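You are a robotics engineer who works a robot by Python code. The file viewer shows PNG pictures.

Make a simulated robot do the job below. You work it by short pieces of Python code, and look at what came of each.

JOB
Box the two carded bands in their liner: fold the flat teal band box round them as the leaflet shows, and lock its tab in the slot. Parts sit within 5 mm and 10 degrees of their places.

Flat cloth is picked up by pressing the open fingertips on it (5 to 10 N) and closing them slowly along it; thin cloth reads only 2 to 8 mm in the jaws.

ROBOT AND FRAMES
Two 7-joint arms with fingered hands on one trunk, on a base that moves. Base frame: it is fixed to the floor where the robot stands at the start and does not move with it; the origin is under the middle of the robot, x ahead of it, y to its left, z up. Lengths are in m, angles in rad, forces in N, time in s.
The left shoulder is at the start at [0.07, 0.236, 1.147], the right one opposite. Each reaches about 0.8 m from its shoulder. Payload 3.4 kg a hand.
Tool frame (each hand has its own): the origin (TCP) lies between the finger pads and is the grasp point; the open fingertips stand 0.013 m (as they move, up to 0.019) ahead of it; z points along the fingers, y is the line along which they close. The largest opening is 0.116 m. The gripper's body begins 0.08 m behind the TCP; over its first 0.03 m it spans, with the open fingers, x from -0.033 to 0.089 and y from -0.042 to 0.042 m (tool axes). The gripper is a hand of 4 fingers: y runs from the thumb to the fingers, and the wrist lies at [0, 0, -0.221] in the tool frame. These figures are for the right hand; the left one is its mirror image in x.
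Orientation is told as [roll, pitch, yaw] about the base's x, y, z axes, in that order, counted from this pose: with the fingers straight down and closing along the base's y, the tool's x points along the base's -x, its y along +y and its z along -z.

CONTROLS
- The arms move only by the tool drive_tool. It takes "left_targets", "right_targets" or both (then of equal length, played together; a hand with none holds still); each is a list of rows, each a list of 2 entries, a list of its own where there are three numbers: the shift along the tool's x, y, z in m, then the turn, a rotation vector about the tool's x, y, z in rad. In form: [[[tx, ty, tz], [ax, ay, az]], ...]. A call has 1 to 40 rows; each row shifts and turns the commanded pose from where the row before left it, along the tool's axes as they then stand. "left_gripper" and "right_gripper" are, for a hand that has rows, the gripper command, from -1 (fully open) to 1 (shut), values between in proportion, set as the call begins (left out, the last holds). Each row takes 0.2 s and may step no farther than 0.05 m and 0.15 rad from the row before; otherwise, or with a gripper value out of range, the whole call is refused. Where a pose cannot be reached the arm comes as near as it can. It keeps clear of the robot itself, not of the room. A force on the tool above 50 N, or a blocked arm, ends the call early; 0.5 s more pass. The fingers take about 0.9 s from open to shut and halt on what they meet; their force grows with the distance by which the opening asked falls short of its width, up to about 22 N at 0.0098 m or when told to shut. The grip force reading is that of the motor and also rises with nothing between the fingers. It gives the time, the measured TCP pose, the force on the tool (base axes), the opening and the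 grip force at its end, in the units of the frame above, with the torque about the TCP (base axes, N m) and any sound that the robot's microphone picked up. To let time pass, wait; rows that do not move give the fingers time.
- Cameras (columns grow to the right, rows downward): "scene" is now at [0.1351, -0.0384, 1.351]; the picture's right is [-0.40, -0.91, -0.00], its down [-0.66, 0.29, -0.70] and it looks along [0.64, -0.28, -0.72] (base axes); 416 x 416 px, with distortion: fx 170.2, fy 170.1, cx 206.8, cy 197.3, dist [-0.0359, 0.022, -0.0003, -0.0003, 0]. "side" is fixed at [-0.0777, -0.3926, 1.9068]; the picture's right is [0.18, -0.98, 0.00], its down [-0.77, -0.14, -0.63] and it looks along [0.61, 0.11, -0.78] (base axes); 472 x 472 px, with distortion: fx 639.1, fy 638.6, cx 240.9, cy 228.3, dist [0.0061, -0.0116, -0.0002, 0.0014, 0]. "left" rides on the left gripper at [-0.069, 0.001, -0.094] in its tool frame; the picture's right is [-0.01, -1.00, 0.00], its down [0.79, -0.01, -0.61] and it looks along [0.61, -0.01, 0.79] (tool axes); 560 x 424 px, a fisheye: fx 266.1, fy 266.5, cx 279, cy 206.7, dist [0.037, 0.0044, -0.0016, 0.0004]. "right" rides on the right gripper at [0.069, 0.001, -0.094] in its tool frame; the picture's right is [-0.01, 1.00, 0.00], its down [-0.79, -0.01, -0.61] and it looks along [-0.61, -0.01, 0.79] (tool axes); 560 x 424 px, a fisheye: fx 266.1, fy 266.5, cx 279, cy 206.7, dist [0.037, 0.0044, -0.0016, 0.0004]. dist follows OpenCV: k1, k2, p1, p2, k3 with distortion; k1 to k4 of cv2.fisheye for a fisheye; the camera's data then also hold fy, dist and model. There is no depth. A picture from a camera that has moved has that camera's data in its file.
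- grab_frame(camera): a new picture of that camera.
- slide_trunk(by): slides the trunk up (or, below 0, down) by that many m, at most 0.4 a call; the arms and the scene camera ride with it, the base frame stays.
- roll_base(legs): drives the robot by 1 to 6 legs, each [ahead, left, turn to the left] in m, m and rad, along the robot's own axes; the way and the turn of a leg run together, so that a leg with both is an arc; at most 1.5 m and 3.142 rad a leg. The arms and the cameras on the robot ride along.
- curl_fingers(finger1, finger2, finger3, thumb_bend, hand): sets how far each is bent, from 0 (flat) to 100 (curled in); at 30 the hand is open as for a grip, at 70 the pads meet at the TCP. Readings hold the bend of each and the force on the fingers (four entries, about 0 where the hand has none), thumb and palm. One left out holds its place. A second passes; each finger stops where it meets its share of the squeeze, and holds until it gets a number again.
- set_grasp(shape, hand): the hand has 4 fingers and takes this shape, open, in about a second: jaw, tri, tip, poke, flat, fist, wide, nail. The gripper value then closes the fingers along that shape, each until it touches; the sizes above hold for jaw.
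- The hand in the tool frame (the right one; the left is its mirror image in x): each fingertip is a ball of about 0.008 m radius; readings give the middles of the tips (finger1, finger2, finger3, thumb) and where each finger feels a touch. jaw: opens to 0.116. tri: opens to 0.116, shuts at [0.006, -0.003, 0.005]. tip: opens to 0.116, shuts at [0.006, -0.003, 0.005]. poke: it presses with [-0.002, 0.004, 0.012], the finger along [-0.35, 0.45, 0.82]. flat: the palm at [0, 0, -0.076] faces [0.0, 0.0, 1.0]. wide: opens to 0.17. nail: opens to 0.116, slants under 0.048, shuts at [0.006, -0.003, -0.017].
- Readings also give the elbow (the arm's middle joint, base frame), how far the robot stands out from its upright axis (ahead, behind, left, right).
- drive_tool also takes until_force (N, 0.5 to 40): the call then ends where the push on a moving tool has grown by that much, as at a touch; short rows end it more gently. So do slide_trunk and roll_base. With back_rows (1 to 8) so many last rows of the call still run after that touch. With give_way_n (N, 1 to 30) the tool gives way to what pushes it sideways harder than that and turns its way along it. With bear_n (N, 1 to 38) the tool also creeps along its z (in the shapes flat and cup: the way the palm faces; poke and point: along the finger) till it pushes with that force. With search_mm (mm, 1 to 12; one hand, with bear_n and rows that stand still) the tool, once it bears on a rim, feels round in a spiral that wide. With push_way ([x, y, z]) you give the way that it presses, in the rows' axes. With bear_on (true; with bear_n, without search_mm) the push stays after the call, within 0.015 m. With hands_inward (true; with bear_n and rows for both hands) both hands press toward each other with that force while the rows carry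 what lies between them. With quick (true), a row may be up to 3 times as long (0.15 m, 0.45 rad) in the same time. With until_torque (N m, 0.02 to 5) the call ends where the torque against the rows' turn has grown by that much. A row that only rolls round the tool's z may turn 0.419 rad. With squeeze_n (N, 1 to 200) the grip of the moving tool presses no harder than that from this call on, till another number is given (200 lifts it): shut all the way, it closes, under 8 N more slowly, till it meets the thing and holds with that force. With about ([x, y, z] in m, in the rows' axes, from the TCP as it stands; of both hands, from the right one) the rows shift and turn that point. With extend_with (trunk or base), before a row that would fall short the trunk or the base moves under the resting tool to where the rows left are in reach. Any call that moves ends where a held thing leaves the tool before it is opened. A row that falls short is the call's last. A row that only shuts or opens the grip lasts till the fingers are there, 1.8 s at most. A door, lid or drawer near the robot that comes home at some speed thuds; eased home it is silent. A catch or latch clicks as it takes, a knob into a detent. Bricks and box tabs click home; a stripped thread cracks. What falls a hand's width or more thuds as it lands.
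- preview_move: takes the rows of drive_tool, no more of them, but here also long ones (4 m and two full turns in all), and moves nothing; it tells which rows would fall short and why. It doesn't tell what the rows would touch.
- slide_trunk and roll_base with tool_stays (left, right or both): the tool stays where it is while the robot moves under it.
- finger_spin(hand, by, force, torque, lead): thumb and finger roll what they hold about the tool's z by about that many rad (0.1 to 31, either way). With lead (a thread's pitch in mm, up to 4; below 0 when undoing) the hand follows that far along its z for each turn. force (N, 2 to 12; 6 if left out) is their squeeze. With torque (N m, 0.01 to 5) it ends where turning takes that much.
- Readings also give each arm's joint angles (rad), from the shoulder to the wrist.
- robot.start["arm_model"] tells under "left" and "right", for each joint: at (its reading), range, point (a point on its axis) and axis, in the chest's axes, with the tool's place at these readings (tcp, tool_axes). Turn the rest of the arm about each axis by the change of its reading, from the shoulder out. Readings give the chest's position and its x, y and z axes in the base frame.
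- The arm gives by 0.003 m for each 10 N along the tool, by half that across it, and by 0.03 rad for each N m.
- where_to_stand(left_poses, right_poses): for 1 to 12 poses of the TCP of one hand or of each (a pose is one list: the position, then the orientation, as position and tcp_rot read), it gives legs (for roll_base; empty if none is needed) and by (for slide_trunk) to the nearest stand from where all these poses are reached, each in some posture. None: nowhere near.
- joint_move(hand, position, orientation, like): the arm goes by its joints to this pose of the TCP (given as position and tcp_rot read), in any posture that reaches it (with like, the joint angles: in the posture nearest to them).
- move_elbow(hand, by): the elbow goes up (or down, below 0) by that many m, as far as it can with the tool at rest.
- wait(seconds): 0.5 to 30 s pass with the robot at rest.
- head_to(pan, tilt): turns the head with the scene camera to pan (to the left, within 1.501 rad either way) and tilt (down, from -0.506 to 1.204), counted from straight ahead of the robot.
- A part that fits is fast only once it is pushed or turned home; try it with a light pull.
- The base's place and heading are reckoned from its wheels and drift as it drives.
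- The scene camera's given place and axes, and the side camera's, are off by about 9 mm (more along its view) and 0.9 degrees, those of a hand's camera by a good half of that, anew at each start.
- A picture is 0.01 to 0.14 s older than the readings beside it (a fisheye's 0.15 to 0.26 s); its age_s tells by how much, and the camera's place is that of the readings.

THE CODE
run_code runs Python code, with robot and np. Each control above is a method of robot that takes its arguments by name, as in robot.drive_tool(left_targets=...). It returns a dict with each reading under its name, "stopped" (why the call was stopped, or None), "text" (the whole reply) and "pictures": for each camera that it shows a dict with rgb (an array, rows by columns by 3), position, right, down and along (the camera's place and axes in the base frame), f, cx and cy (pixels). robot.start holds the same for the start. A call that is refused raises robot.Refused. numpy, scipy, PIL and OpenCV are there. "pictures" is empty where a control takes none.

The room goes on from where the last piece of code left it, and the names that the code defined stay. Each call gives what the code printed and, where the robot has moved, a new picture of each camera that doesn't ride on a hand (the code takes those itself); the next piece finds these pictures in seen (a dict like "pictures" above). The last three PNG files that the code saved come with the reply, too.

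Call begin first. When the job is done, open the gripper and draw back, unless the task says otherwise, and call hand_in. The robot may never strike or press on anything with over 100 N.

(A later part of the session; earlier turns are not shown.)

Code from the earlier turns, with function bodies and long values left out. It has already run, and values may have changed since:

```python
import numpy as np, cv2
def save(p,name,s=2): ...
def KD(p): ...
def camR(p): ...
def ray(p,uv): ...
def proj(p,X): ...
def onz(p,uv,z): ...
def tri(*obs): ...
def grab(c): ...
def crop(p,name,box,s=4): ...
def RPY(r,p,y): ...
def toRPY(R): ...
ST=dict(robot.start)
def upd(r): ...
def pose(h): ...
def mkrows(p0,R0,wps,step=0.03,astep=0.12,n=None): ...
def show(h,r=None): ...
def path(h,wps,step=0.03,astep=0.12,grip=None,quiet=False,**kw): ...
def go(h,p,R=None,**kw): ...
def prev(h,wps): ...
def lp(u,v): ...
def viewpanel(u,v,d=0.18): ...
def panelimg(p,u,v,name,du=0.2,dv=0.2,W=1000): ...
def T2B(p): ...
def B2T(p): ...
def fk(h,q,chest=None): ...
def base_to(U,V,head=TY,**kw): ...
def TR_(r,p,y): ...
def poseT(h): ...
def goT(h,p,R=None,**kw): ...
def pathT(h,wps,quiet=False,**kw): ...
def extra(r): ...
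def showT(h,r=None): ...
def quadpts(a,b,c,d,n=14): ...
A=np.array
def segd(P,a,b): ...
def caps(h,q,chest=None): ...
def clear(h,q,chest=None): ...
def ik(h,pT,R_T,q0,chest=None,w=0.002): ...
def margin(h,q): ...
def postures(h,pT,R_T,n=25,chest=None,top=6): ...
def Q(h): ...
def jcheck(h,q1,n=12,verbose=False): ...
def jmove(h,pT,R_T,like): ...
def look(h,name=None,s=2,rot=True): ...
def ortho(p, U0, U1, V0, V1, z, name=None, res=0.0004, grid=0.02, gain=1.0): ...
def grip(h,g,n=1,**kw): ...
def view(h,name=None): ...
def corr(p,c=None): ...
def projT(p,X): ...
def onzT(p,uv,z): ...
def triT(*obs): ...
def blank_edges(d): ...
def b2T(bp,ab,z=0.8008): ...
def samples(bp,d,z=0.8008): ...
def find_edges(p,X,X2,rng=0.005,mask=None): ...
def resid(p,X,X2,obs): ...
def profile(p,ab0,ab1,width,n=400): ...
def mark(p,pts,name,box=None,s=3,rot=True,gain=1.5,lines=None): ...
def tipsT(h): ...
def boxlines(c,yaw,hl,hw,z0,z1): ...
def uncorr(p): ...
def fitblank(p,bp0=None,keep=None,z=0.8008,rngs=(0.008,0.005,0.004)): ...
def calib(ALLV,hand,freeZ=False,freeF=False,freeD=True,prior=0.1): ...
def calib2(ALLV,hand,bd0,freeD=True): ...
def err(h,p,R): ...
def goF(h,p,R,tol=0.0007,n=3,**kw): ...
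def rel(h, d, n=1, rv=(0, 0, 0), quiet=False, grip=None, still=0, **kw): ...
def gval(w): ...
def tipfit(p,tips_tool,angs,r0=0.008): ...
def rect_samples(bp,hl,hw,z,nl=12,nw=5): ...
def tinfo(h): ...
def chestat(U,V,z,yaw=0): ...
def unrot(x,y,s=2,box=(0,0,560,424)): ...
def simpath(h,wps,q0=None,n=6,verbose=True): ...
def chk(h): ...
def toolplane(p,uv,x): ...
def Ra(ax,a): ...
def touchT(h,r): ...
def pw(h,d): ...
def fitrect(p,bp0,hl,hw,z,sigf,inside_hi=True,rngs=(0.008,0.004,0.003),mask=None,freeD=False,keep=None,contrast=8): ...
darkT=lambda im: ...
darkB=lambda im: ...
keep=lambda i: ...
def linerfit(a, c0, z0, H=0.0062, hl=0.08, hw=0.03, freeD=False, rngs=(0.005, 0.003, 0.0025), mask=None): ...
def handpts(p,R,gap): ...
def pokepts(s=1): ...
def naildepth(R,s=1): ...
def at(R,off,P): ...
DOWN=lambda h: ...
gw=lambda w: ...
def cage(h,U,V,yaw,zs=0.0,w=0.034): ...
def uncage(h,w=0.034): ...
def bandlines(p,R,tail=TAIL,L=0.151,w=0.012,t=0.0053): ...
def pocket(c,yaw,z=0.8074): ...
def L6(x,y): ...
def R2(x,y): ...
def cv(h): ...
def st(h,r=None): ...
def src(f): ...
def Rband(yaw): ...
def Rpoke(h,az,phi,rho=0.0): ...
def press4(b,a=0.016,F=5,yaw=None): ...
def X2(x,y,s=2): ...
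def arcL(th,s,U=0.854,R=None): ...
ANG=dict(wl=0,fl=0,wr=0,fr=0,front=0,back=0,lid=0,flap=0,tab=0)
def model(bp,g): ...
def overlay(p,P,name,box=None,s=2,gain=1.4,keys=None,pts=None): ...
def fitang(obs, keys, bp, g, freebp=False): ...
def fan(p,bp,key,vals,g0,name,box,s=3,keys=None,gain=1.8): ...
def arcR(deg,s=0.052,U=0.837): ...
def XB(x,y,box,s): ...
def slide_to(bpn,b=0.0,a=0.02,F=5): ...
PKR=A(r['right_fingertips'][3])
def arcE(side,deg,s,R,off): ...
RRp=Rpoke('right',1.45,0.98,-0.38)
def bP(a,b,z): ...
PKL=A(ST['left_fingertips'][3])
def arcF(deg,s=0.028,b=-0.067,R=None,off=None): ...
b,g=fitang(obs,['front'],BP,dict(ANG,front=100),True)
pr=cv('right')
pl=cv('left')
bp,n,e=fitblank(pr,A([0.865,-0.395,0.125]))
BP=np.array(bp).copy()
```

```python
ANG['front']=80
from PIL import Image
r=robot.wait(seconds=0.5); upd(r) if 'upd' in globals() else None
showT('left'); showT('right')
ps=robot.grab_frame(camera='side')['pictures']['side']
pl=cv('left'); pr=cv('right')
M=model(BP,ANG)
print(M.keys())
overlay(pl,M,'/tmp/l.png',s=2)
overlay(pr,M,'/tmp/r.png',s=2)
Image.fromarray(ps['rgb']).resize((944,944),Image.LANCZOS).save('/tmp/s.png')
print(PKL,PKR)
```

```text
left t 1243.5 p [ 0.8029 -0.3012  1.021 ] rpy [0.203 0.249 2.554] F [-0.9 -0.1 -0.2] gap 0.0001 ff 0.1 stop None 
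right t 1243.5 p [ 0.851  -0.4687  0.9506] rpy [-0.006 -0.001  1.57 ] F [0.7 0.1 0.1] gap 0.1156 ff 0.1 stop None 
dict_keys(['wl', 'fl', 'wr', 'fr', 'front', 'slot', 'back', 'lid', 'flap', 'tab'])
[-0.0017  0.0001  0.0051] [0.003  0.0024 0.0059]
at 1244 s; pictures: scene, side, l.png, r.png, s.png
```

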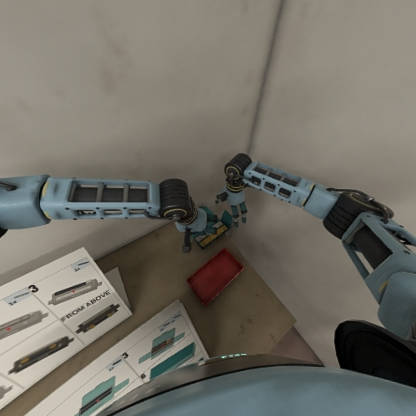

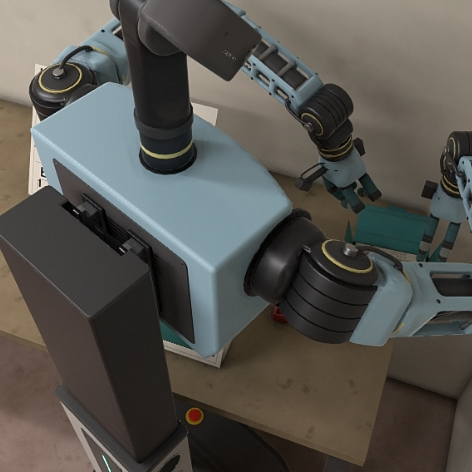

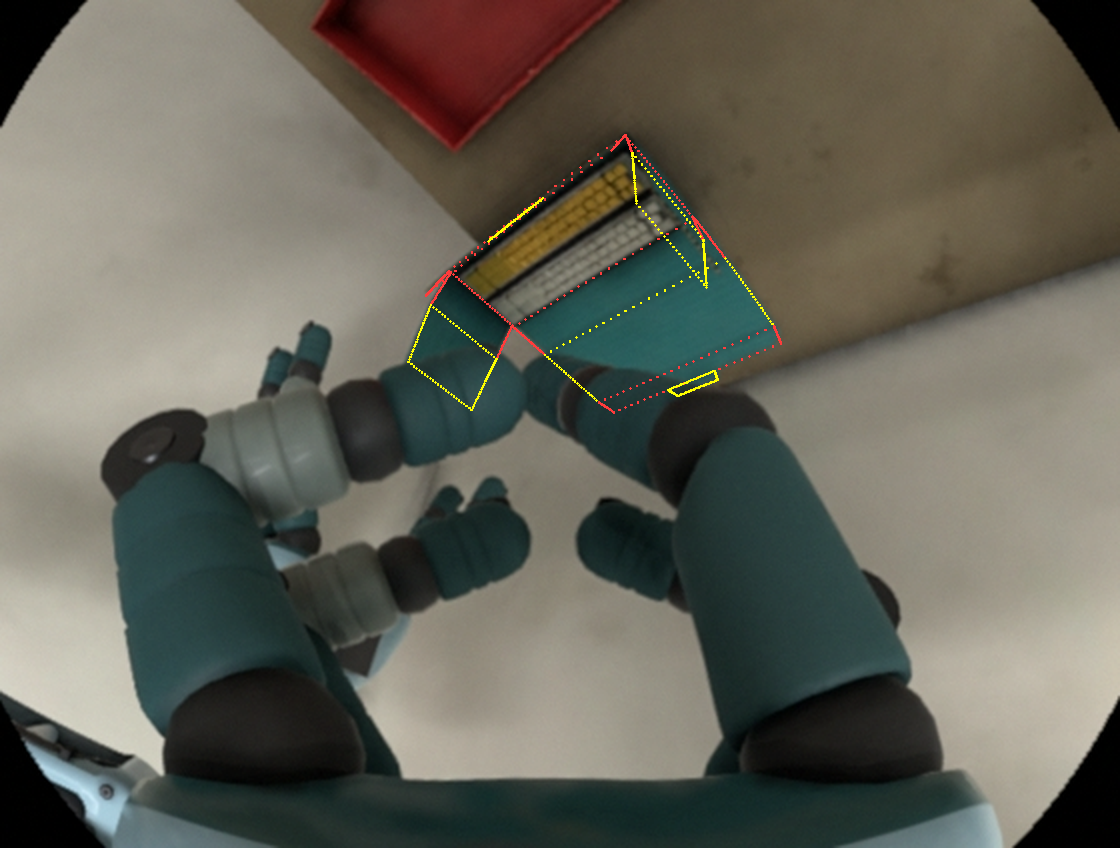

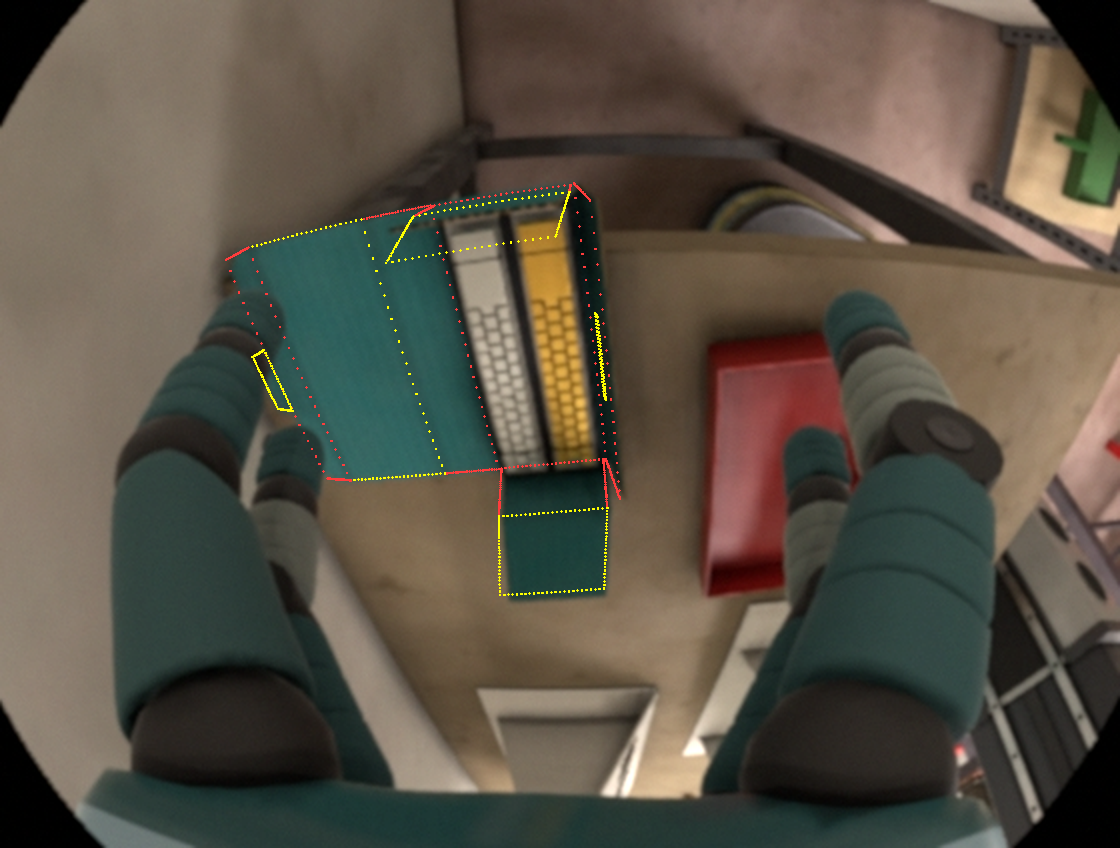

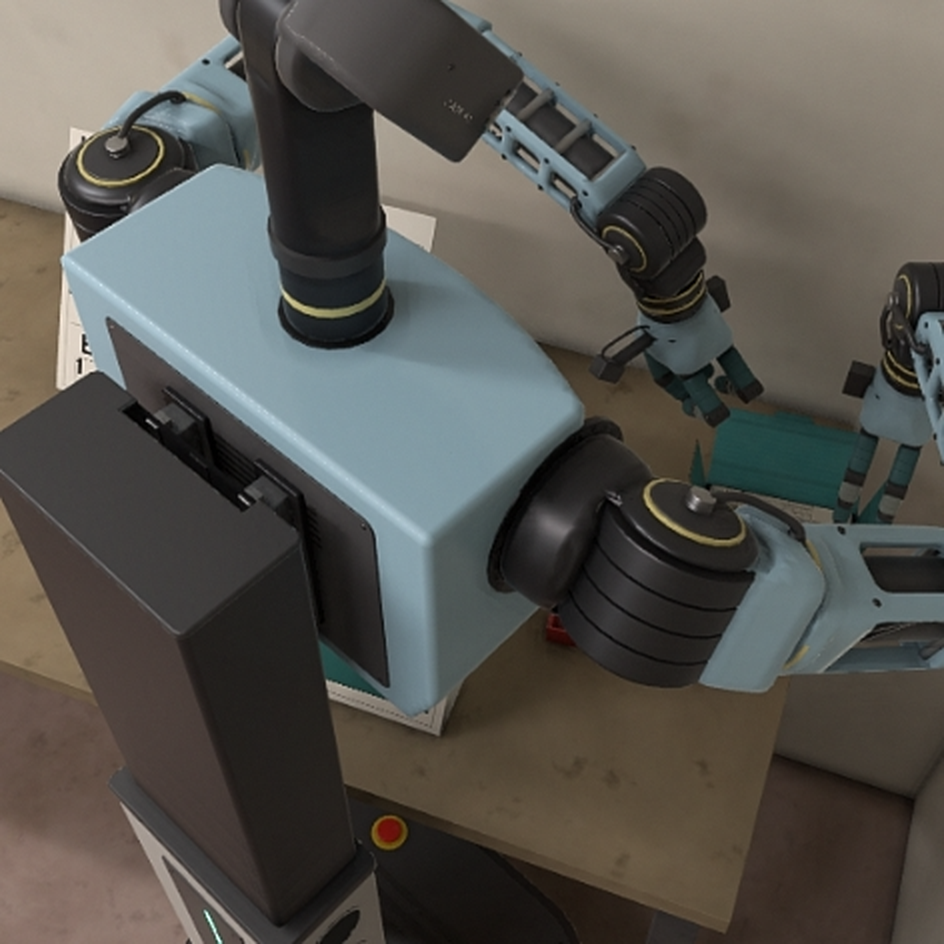

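```python
np.set_printoptions(precision=4,suppress=True)
print(RRp); print(Rpoke('left',-1.45,0.92,0.1))
for k,v in M.items(): print(k, np.round(np.array(v),4).tolist())
print(tipsT('left')); print(ST.keys() if hasattr(ST,'keys') else ST)
```

```text
[[-0.6282 -0.7344  0.2568]
 [-0.6439  0.6761  0.3583]
 [-0.4367  0.0597 -0.8976]]
[[ 0.8057 -0.5849  0.0938]
 [-0.5373 -0.7883 -0.3   ]
 [ 0.2494  0.1913 -0.9493]]
wl [[0.8254, -0.3201, 0.8007], [0.8244, -0.3125, 0.8338], [0.8869, -0.3042, 0.8338], [0.8879, -0.3118, 0.8007]]
fl [[0.8244, -0.3125, 0.8338], [0.8283, -0.3074, 0.8856], [0.8818, -0.3003, 0.8856], [0.8869, -0.3042, 0.8338]]
wr [[0.847, -0.4817, 0.8007], [0.8476, -0.4864, 0.8344], [0.9101, -0.478, 0.8344], [0.9094, -0.4734, 0.8007]]
fr [[0.8476, -0.4864, 0.8344], [0.852, -0.4849, 0.8864], [0.9055, -0.4777, 0.8864], [0.9101, -0.478, 0.8344]]
front [[0.8455, -0.4824, 0.8007], [0.8395, -0.4832, 0.8346], [0.8179, -0.3206, 0.8346], [0.8238, -0.3198, 0.8007]]
slot [[0.8351, -0.4248, 0.8159], [0.8342, -0.4249, 0.8208], [0.828, -0.3783, 0.8208], [0.8289, -0.3782, 0.8159]]
back [[0.9112, -0.4736, 0.8007], [0.9462, -0.469, 0.8007], [0.9245, -0.3064, 0.8007], [0.8895, -0.3111, 0.8007]]
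lid [[0.9462, -0.469, 0.8007], [1.0126, -0.4601, 0.8007], [0.9909, -0.2975, 0.8007], [0.9245, -0.3064, 0.8007]]
flap [[1.0126, -0.4601, 0.8007], [1.029, -0.4549, 0.8007], [1.0082, -0.2983, 0.8007], [0.9909, -0.2975, 0.8007]]
tab [[1.0215, -0.3984, 0.8007], [1.031, -0.3941, 0.8007], [1.026, -0.3564, 0.8007], [1.0157, -0.3548, 0.8007]]
[[ 0.7783 -0.294   1.0384]
 [ 0.8086 -0.3157  1.0481]
 [ 0.8232 -0.2961  1.0431]
 [ 0.8027 -0.3034  1.0155]]
dict_keys(['stopped', 'text', 't', 'left_position', 'left_tcp_rot', 'left_contact_force', 'left_torque', 'left_finger_gap', 'left_finger_force', 'left_shape', 'left_bend', 'left_finger forces', 'left_fingertips', 'left_joint angles', 'left_elbow', 'right_position', 'right_tcp_rot', 'right_contact_force', 'right_torque', 'right_finger_gap', 'right_finger_force', 'right_shape', 'right_bend', 'right_finger forces', 'right_fingertips', 'right_joint angles', 'right_elbow', 'trunk travel left (down, up)', 'robot x, y, heading', 'stands out', 'chest position', 'chest axes', 'head pan, tilt', 'pictures', 'arm_model', "left joints allow a turn about the tool's z of", "right joints allow a turn about the tool's z of", 'right hand out of reach, approached as far as the arm can', 'left_mean force', 'right_mean force', 'right_touch', 'stopped in row 15 (right hand)', 'stopped in row 10 (right hand)', 'stopped in row 5 (right hand)', 'stopped in row 12 (right hand)', 'left_touch', 'stopped in row 12 (left hand)', 'left_still pressing with', 'stopped in row 13 (left hand)', 'stopped in row 8 (right hand)', 'stopped in row 14 (right hand)', 'stopped in row 3 (right hand)', 'stopped in row 11 (right hand)', 'stopped in row 4 (right hand)', 'stopped in row 9 (right hand)', 'right_still pressing with', 'stopped in row 9 (left hand)', 'stopped in row 5 (left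 hand)'])
at 1244 s; pictures: none, as the robot has not moved
```

```python
def ballE(side,w,f,s,r=0.0086,a=0.0005):
    t1=np.radians(w); t2=np.radians(w+f)
    b=0.0815+0.034*np.cos(t1)+s*np.cos(t2)+r*np.sin(t2)
    z=0.8007+0.034*np.sin(t1)+s*np.sin(t2)-r*np.cos(t2)
    return bP(a,side*b,z)
seq=[(80,9,0.045,0.98),(95,20,0.042,0.98),(99,45,0.039,0.92),(100,75,0.036,0.85),(98,100,0.034,0.78),(93,111,0.033,0.72)]
for az,rho in ((1.45,-0.38),(1.6,-0.38),(1.6,-0.2)):
    print(az,rho)
    R0=Rpoke('right',az,0.98,rho)
    w=[((0.875,-0.53,0.97),R0),(at(R0,PKR,ballE(-1,80,9,0.045,0.025)),R0)]
    for ww,f,s,phi in seq:
        R=Rpoke('right',az,phi,rho); w.append((at(R,PKR,ballE(-1,ww,f,s)),R))
    simpath('right',w)
chk('right');chk('left')
```

```text
1.45 -0.38
[ 0.875 -0.53   0.97 ] 0.0 [ 0.93  0.78 -0.96  1.24 -1.64  1.3   0.67] 0.71 (np.float64(0.07), 'wrist-rwall') worst (np.float64(0.07), 'wrist-rwall')
[ 0.8845 -0.5107  0.8852] 0.0 [ 0.86  0.64 -1.    1.03 -1.68  1.15  0.56] 0.86 (np.float64(0.089), 'wrist-rwall') worst (np.float64(0.07), 'wrist-rwall')
[ 0.8824 -0.4945  0.8855] 0.0 [ 0.84  0.65 -1.01  1.11 -1.7   1.13  0.62] 0.88 (np.float64(0.105), 'wrist-rwall') worst (np.float64(0.07), 'wrist-rwall')
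[ 0.8786 -0.4665  0.8827] 0.0 [ 0.81  0.66 -1.03  1.21 -1.74  1.1   0.72] 0.9 (np.float64(0.118), 'fing-wall') worst (np.float64(0.07), 'wrist-rwall')
[ 0.8762 -0.4474  0.8707] 0.0 [ 0.8   0.64 -1.08  1.27 -1.84  1.08  0.83] 0.93 (np.float64(0.115), 'cam-table') worst (np.float64(0.07), 'wrist-rwall')
[ 0.875  -0.4378  0.8525] 0.0 [ 0.8   0.61 -1.13  1.27 -1.94  1.05  0.91] 0.92 (np.float64(0.103), 'cam-table') worst (np.float64(0.07), 'wrist-rwall')
[ 0.8752 -0.4386  0.8387] 0.0 [ 0.8   0.58 -1.17  1.25 -2.03  1.05  0.96] 0.83 (np.float64(0.095), 'cam-table') worst (np.float64(0.07), 'wrist-rwall')
[ 0.8759 -0.4425  0.8357] 0.0 [ 0.82  0.56 -1.2   1.25 -2.09  1.06  1.  ] 0.77 (np.float64(0.097), 'cam-table') worst (np.float64(0.07), 'wrist-rwall')
1.6 -0.38
[ 0.875 -0.53   0.97 ] 0.0 [ 0.97  0.73 -0.97  1.14 -1.61  1.37  0.48] 0.64 (np.float64(0.062), 'wrist-rwall') worst (np.float64(0.062), 'wrist-rwall')
[ 0.8848 -0.5104  0.8852] 0.0 [ 0.9   0.58 -1.01  0.91 -1.64  1.22  0.36] 0.79 (np.float64(0.083), 'wrist-rwall') worst (np.float64(0.062), 'wrist-rwall')
[ 0.8826 -0.4941  0.8855] 0.0 [ 0.88  0.6  -1.02  0.99 -1.66  1.2   0.42] 0.8 (np.float64(0.099), 'wrist-rwall') worst (np.float64(0.062), 'wrist-rwall')
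[ 0.8789 -0.4662  0.8827] 0.0 [ 0.85  0.61 -1.03  1.11 -1.69  1.17  0.52] 0.83 (np.float64(0.116), 'fing-wall') worst (np.float64(0.062), 'wrist-rwall')
[ 0.8764 -0.4471  0.8707] 0.0 [ 0.83  0.6  -1.08  1.19 -1.78  1.13  0.63] 0.88 (np.float64(0.115), 'cam-table') worst (np.float64(0.062), 'wrist-rwall')
[ 0.8751 -0.4375  0.8525] 0.0 [ 0.82  0.58 -1.13  1.21 -1.88  1.09  0.7 ] 0.92 (np.float64(0.103), 'cam-table') worst (np.float64(0.062), 'wrist-rwall')
[ 0.8753 -0.4383  0.8387] 0.0 [ 0.82  0.56 -1.17  1.2  -1.97  1.07  0.76] 0.9 (np.float64(0.095), 'cam-table') worst (np.float64(0.062), 'wrist-rwall')
[ 0.8759 -0.4422  0.8357] 0.0 [ 0.83  0.56 -1.19  1.21 -2.03  1.07  0.8 ] 0.83 (np.float64(0.097), 'cam-table') worst (np.float64(0.062), 'wrist-rwall')
1.6 -0.2
[ 0.875 -0.53   0.97 ] 0.0 [ 1.04  0.65 -1.    1.02 -1.65  1.47  0.61] 0.53 (np.float64(0.066), 'wrist-rwall') worst (np.float64(0.066), 'wrist-rwall')
[ 0.8856 -0.5106  0.8848] 0.0 [ 0.98  0.48 -1.03  0.75 -1.68  1.32  0.48] 0.69 (np.float64(0.086), 'wrist-rwall') worst (np.float64(0.066), 'wrist-rwall')
[ 0.8834 -0.4944  0.8851] 0.0 [ 0.95  0.51 -1.04  0.85 -1.69  1.31  0.55] 0.7 (np.float64(0.102), 'wrist-rwall') worst (np.float64(0.066), 'wrist-rwall')
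[ 0.8797 -0.4664  0.8823] 0.0 [ 0.91  0.53 -1.06  0.98 -1.72  1.28  0.65] 0.73 (np.float64(0.111), 'neck-wall') worst (np.float64(0.066), 'wrist-rwall')
[ 0.8771 -0.4473  0.8703] 0.0 [ 0.89  0.53 -1.1   1.07 -1.79  1.24  0.76] 0.77 (np.float64(0.113), 'neck-wall') worst (np.float64(0.066), 'wrist-rwall')
[ 0.8759 -0.4378  0.8521] 0.0 [ 0.88  0.5  -1.15  1.09 -1.88  1.2   0.83] 0.81 (np.float64(0.111), 'cam-table') worst (np.float64(0.066), 'wrist-rwall')
[ 0.8761 -0.4386  0.8383] 0.0 [ 0.87  0.48 -1.19  1.08 -1.95  1.17  0.88] 0.84 (np.float64(0.101), 'neck-table') worst (np.float64(0.066), 'wrist-rwall')
[ 0.8766 -0.4425  0.8354] 0.0 [ 0.88  0.48 -1.22  1.1  -2.01  1.17  0.92] 0.84 (np.float64(0.099), 'neck-table') worst (np.float64(0.066), 'wrist-rwall')
   q [ 1.07  0.65 -1.24  1.43 -1.97  1.52  0.38] (np.float64(0.118), 'wrist-wall')
   q [ 1.65  0.3  -1.86  1.84 -1.78  1.03  2.92] (np.float64(0.098), 'cam-leaflet')
at 1244 s; pictures: none, as the robot has not moved
```

```python
R0=Rpoke('right',1.55,0.98,-0.38)
goT('right',(0.872,-0.51,0.975),R0)
r=robot.set_grasp(shape='poke',hand='right'); upd(r)
print(ST['right_fingertips'])
p,R=poseT('right'); tp=tipsT('right'); print(((tp-p)@R).round(4))
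goT('right',at(R0,PKR,ballE(-1,80,9,0.045,0.025))+A([0,0,0.04]),R0)
goT('right',at(R0,PKR,ballE(-1,80,9,0.045,0.025)),R0)
print(tipsT('right'), ballE(-1,80,9,0.045,0.025))
pl=cv('left'); pr=cv('right'); M=model(BP,ANG)
overlay(pl,M,'/tmp/l.png',s=2,pts=tipsT('right')); overlay(pr,M,'/tmp/r.png',s=2,pts=tipsT('right'))
```

```text
right t 1246.9 p [ 0.8721 -0.5116  0.9753] rpy [ 0.073 -0.454  0.902] F [-0.6  0.6  0.1] gap 0.1156 ff 0.1 stop None []
[[0.0191, 0.0112, -0.0174], [-0.0189, 0.0126, -0.0188], [-0.0189, -0.0127, -0.0171], [0.0014, 0.0005, 0.0062]]
[[ 0.0191  0.0112 -0.0174]
 [-0.0189  0.0126 -0.0188]
 [-0.0189 -0.0127 -0.0171]
 [ 0.0014  0.0005  0.0062]]
right t 1249.6 p [ 0.8832 -0.5094  0.9246] rpy [ 0.069 -0.455  0.896] F [ 0.3 -0.2  0.5] gap 0.0 ff 0.0 stop None []
right t 1250.5 p [ 0.8846 -0.5124  0.8861] rpy [ 0.061 -0.446  0.898] F [-0.4 -0.3  0.2] gap 0.0 ff 0.1 stop None []
[[ 0.8594 -0.527   0.8981]
 [ 0.8802 -0.4985  0.9139]
 [ 0.9    -0.5147  0.9124]
 [ 0.8856 -0.5105  0.8799]] [ 0.8824 -0.5089  0.8787]
at 1252 s; pictures: scene, side, l.png, r.png
```

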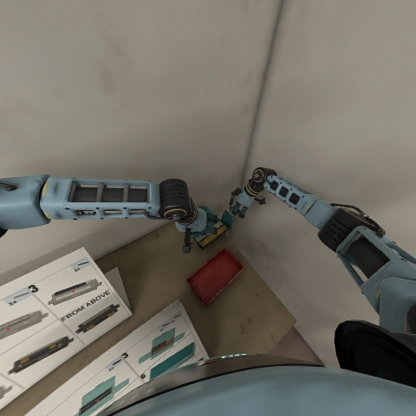

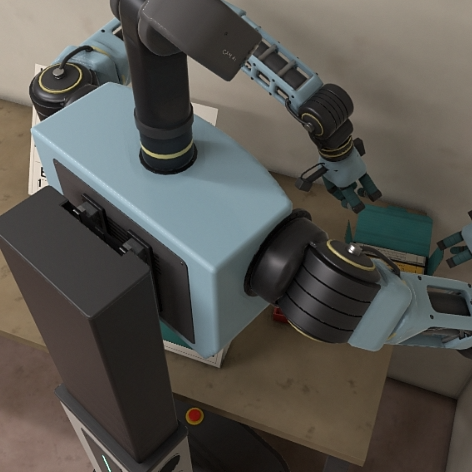

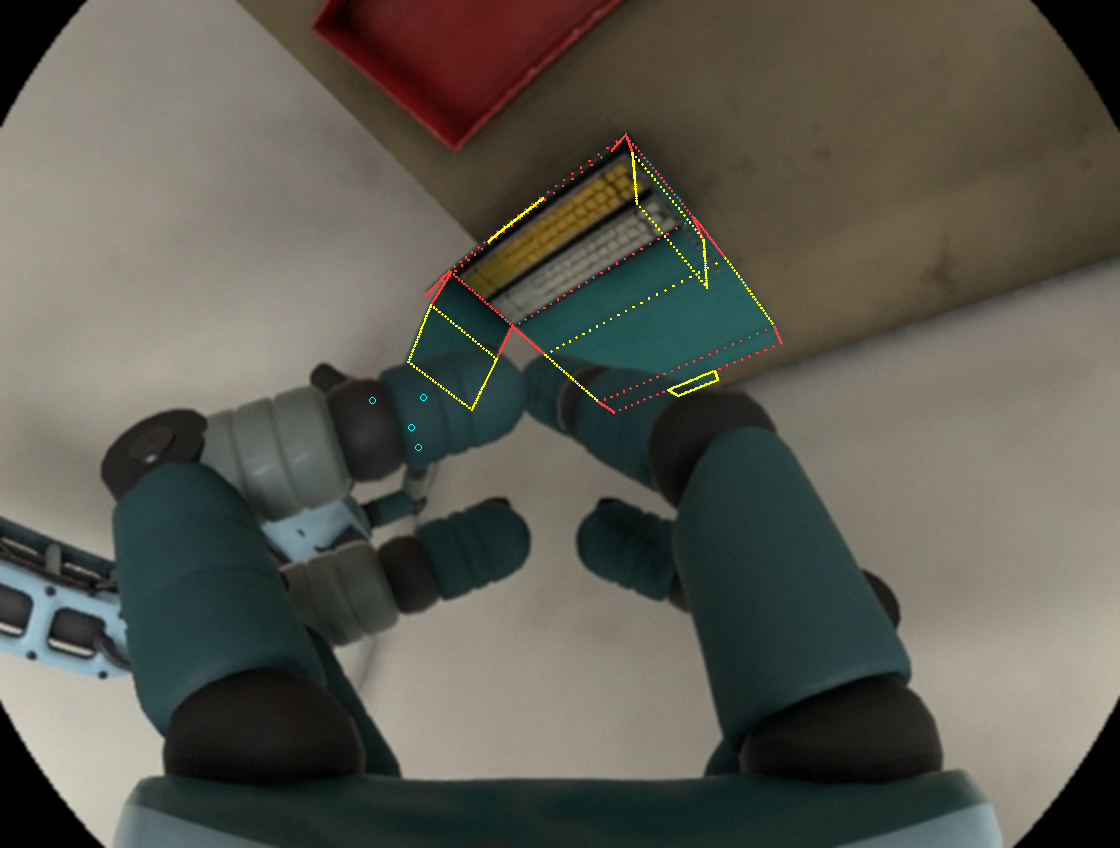

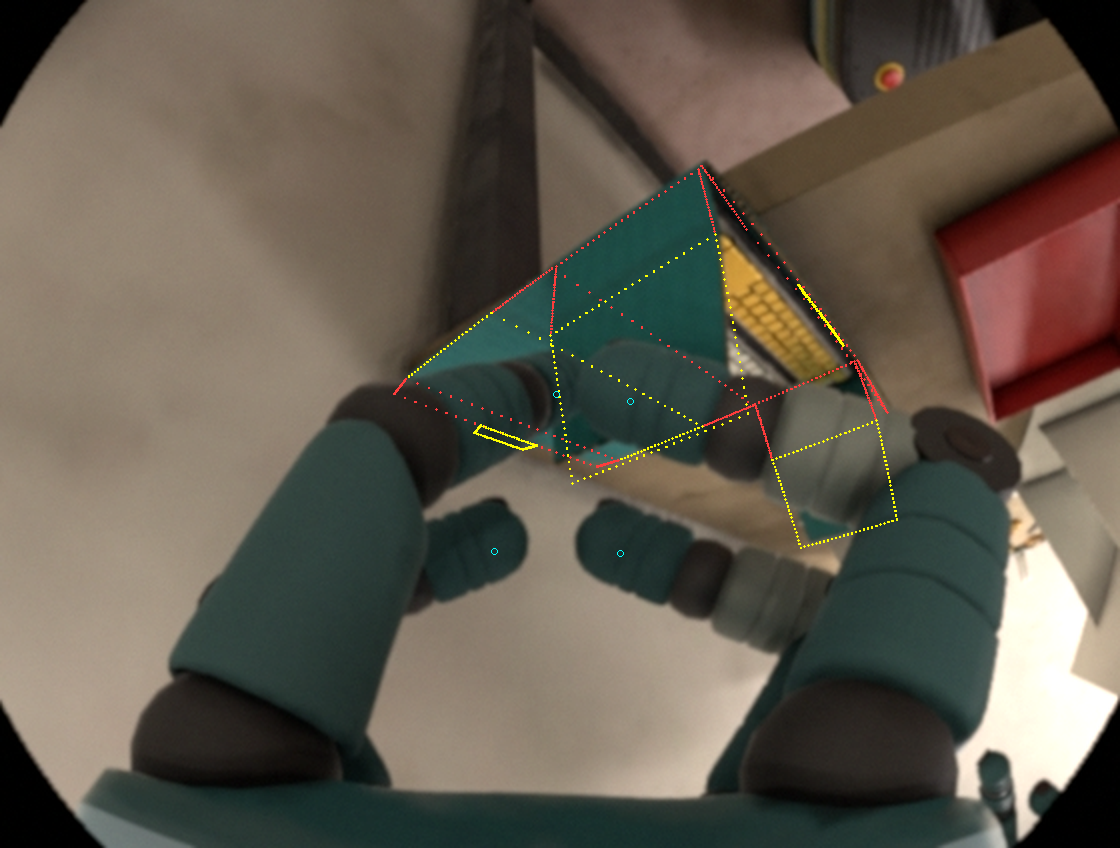

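```python
PKR=A([0.0014,0.0005,0.0062])
r=robot.set_grasp(shape='jaw',hand='left'); upd(r)
robot.wait(seconds=0.5)
pl=cv('left'); pr=cv('right')
overlay(pl,M,'/tmp/l.png',box=(170,40,420,240),s=5,pts=tipsT('right'),gain=1.8); overlay(pr,M,'/tmp/r.png',box=(180,60,460,290),s=4,pts=tipsT('right'),gain=1.8)
```

```text
at 1254 s; pictures: scene, side, l.png, r.png
```

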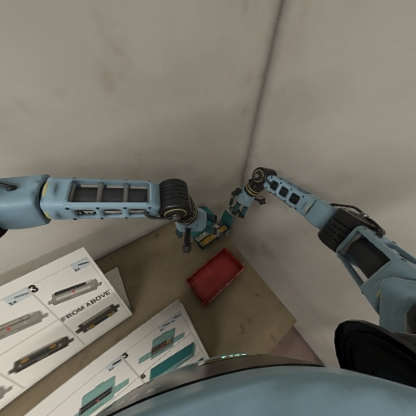

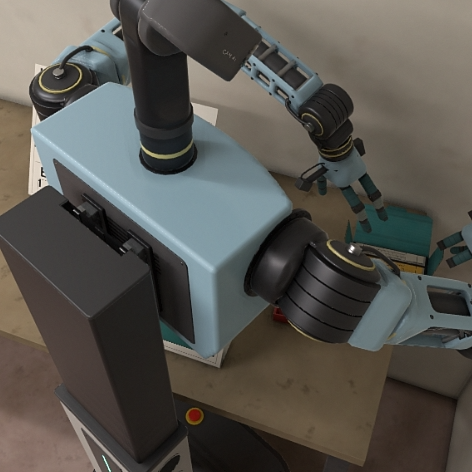

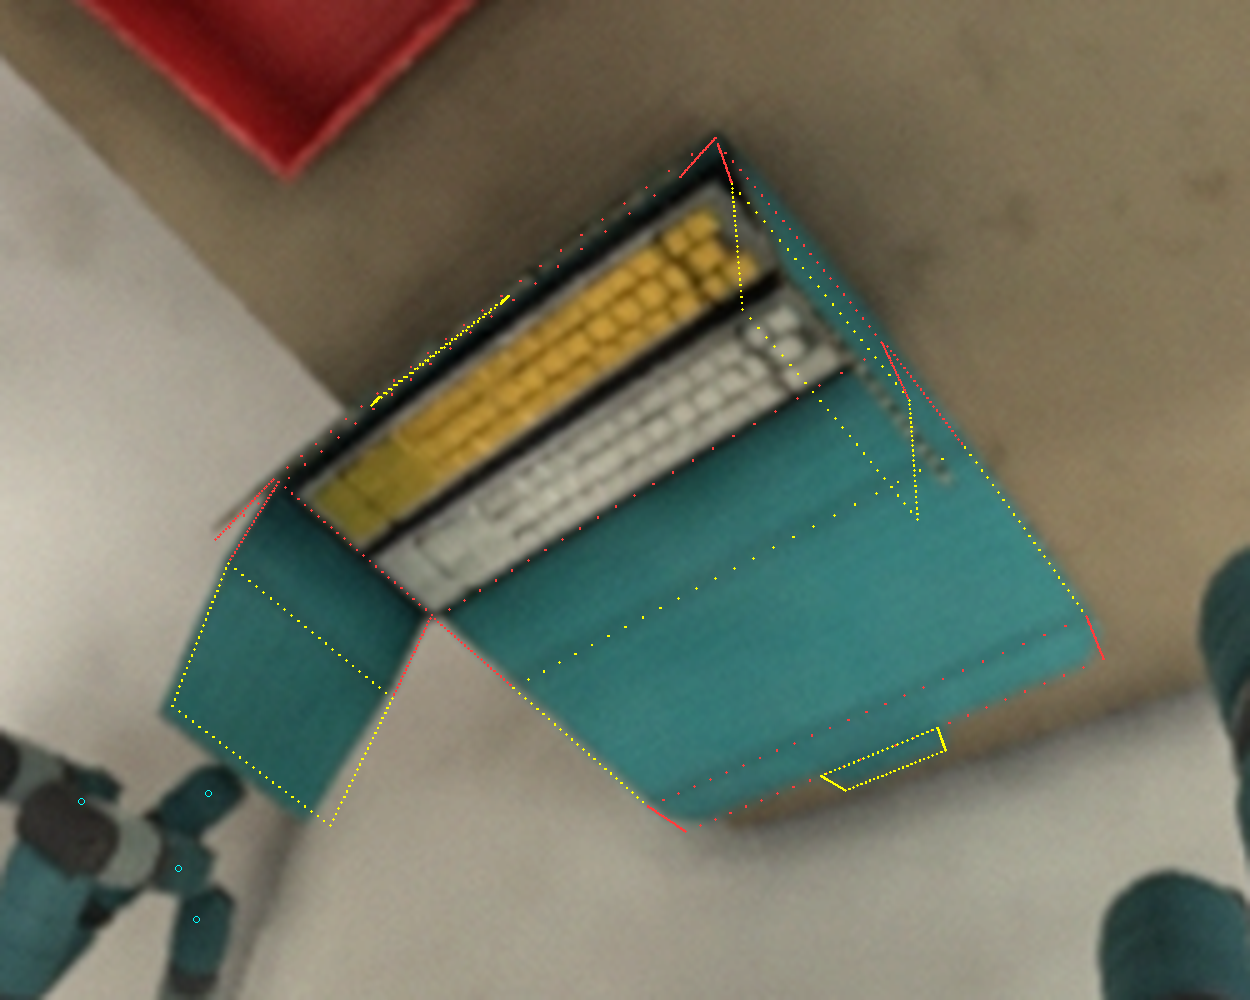

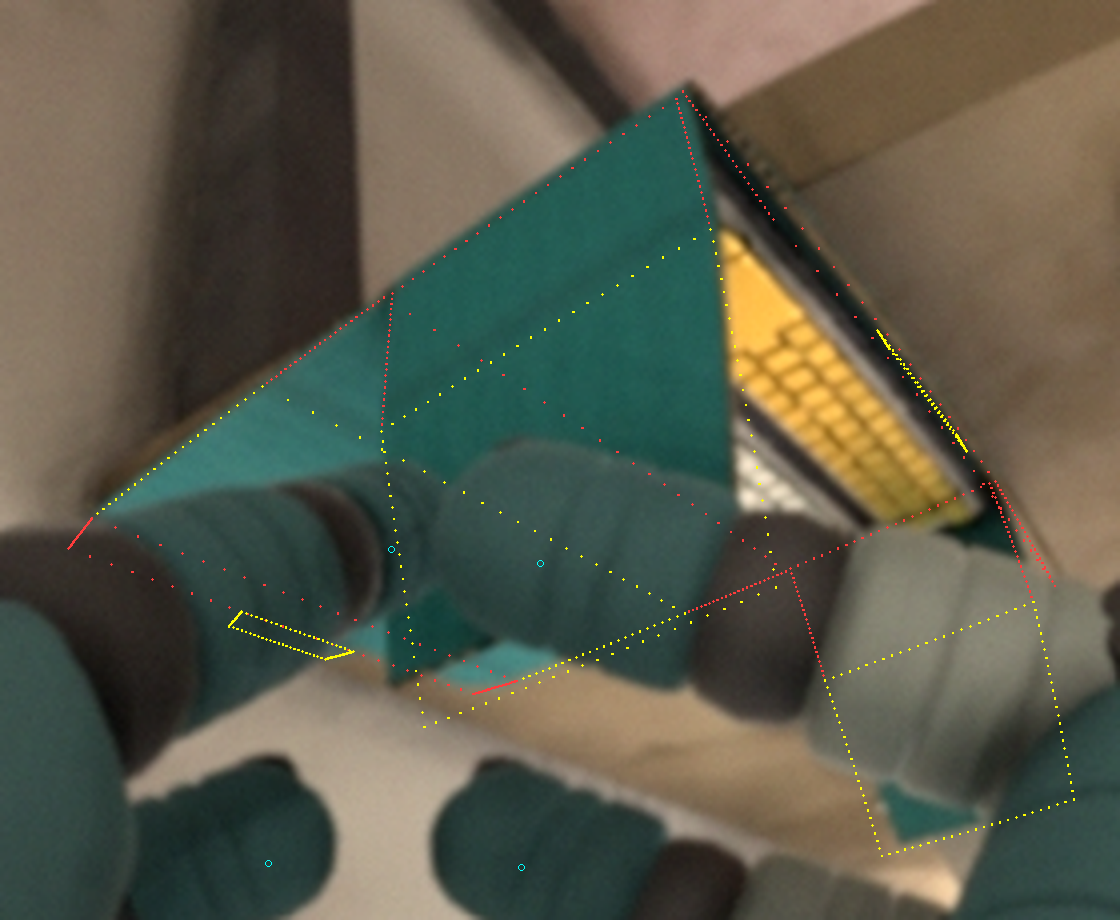

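```python
bl=(170,40,420,240); br=(180,60,460,290)
obs=[(pl,XB(160,712,bl,5),'fr',1),(pl,XB(305,820,bl,5),'fr',2),(pr,XB(390,688,br,4),'fr',2),(pl,XB(957,490,bl,5),'fl',2),(pr,XB(903,842,br,4),'fl',2)]
_,g=fitang(obs,['wr','wl'],BP,ANG); ANG=g
def pokeE(h,side,seq,az,rho,PK,step=0.004,a=0.0005,**kw):
    w=[]
    for ww,f,s,phi in seq:
        R=Rpoke(h,az,phi,rho); w.append((at(R,PK,ballE(side,ww,f,s,a=a)),R))
    return pathT(h,w,step=step,astep=0.04,**kw)
pokeE('right',-1,[(76,9,0.044,0.98),(86,12,0.043,0.98),(95,20,0.042,0.98),(98,33,0.0405,0.95),(99,45,0.039,0.92)],1.55,-0.38,PKR,a=-0.001)
st('right')
pl=cv('left'); g=dict(ANG); g.update(wr=99,fr=45); M=model(BP,g)
overlay(pl,M,'/tmp/l.png',box=bl,s=5,pts=tipsT('right'),gain=1.8)
```

```text
{'wr': 76.4, 'wl': 70.1} [ 0.8669 -0.3968  0.1326] res px [-0.7  0.9  1.6  2.6 -2.4  5.   1.2  0.1 -2.5  2.5]
right t 1258.3 p [ 0.8733 -0.4464  0.8689] rpy [ 0.031 -0.405  0.912] F [-0.2 -1.4  0.5] gap 0.0 ff 0.1 stop None ['right_touch: [-, -, -, [0.0022, 0.0006, 0.0145]]']
right p [ 0.8734 -0.4463  0.8687] meanF [ 0.59 -0.77  0.15] gap 0.0 ff 0.2 fingerF [0.0, 0.1, 0.0, 0.0, 0.9, 0.1] touch [None, None, None, [0.0024, -0.0007, 0.015]]
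at 1259 s; pictures: scene, side, l.png
```

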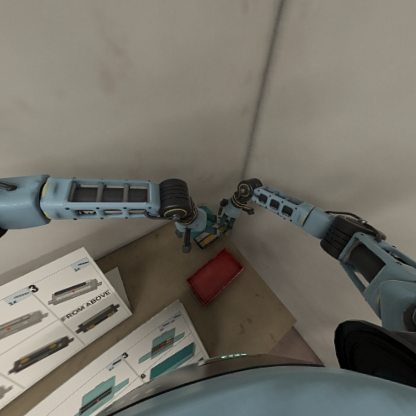

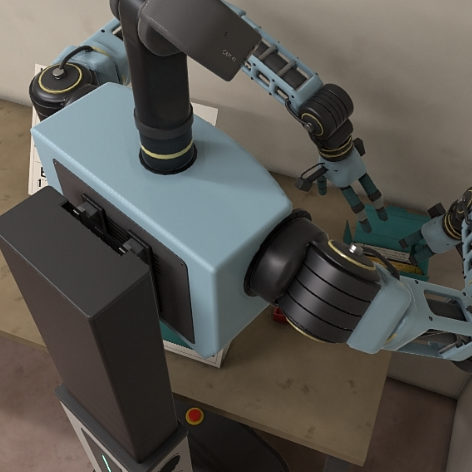

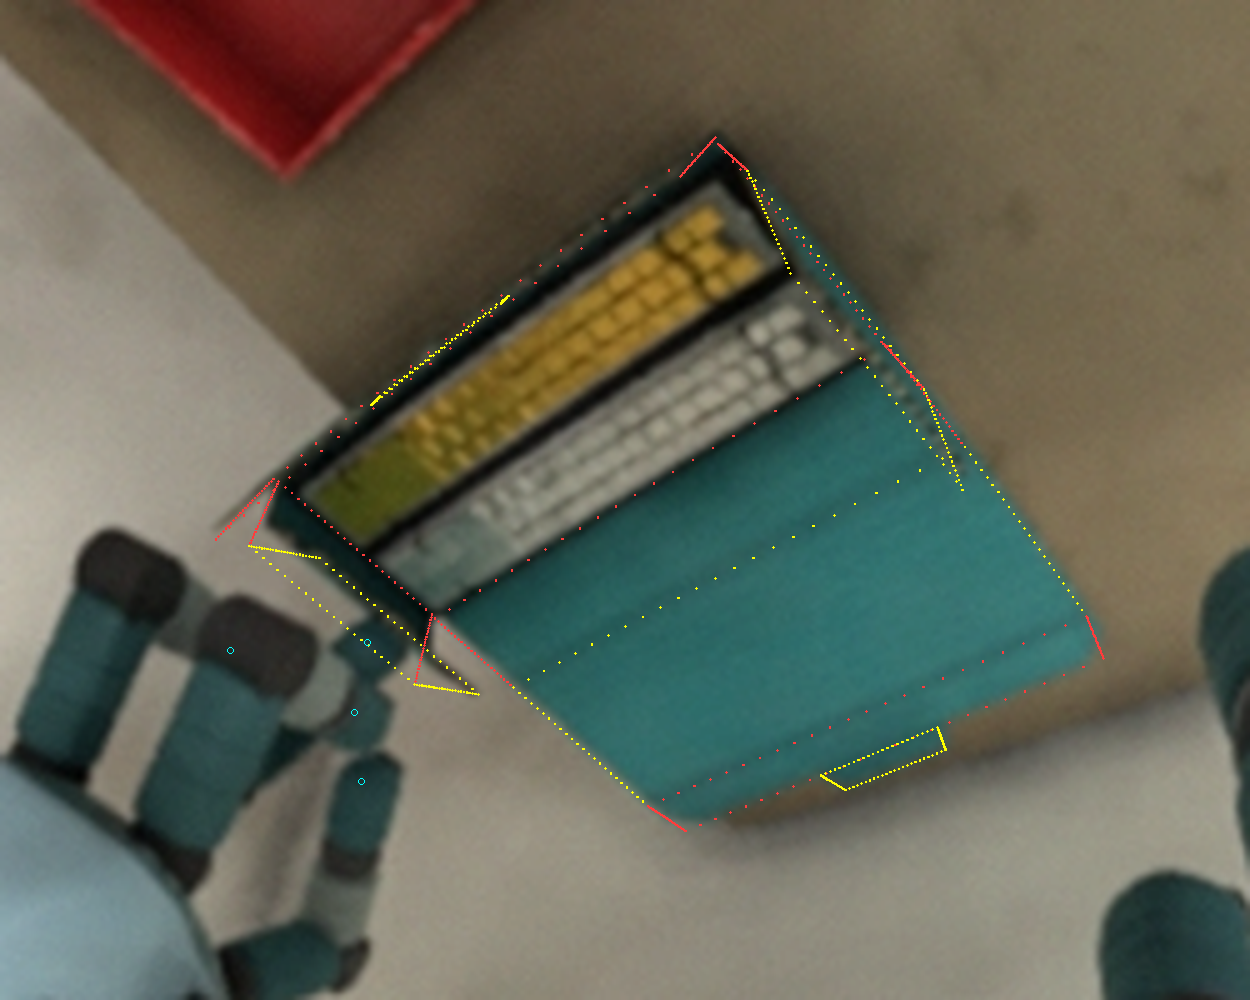

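```python
def contact(h,i=3):
    p,R=poseT(h); t=ST[h+'_touch'][i]
    if t is None: print('no touch'); return
    c=A(ST[h+'_fingertips'][i]); d=R@(A(t)-c); d/=np.linalg.norm(d)
    P=p+R@A(t); C=p+R@c
    cs,sn=np.cos(BP[2]),np.sin(BP[2]); Rb=A([[cs,sn,0],[-sn,cs,0],[0,0,1]])
    print('ball abz',(Rb@(C-A([BP[0],BP[1],0]))).round(4),'normal abz',(Rb@d).round(2),'touch',(Rb@(P-A([BP[0],BP[1],0]))).round(4))
st('right'); contact('right')
pl=cv('left'); pr=cv('right')
overlay(pl,M,'/tmp/l.png',box=(190,110,300,200),s=10,keys=[],gain=2.5)
overlay(pr,M,'/tmp/r.png',box=br,s=4,gain=2)
ps=robot.grab_frame(camera='side')['pictures']['side']
Image.fromarray(np.clip(ps['rgb'][190:300,335:465]*1.6,0,255).astype(np.uint8)).resize((1040,880),Image.BICUBIC).save('/tmp/s.png')
```

```text
right p [ 0.8733 -0.4464  0.8688] meanF [-0.33 -0.76  0.82] gap 0.0 ff 0.1 fingerF [0.0, 0.0, 0.0, 0.0, 0.8, 0.1] touch [None, None, None, [0.002, -0.0003, 0.0154]]
ball abz [ 0.0004 -0.0495  0.8631] normal abz [ 0.23  0.27 -0.94] touch [ 0.0027 -0.0468  0.8539]
at 1261 s; pictures: scene, side, l.png, r.png, s.png
```

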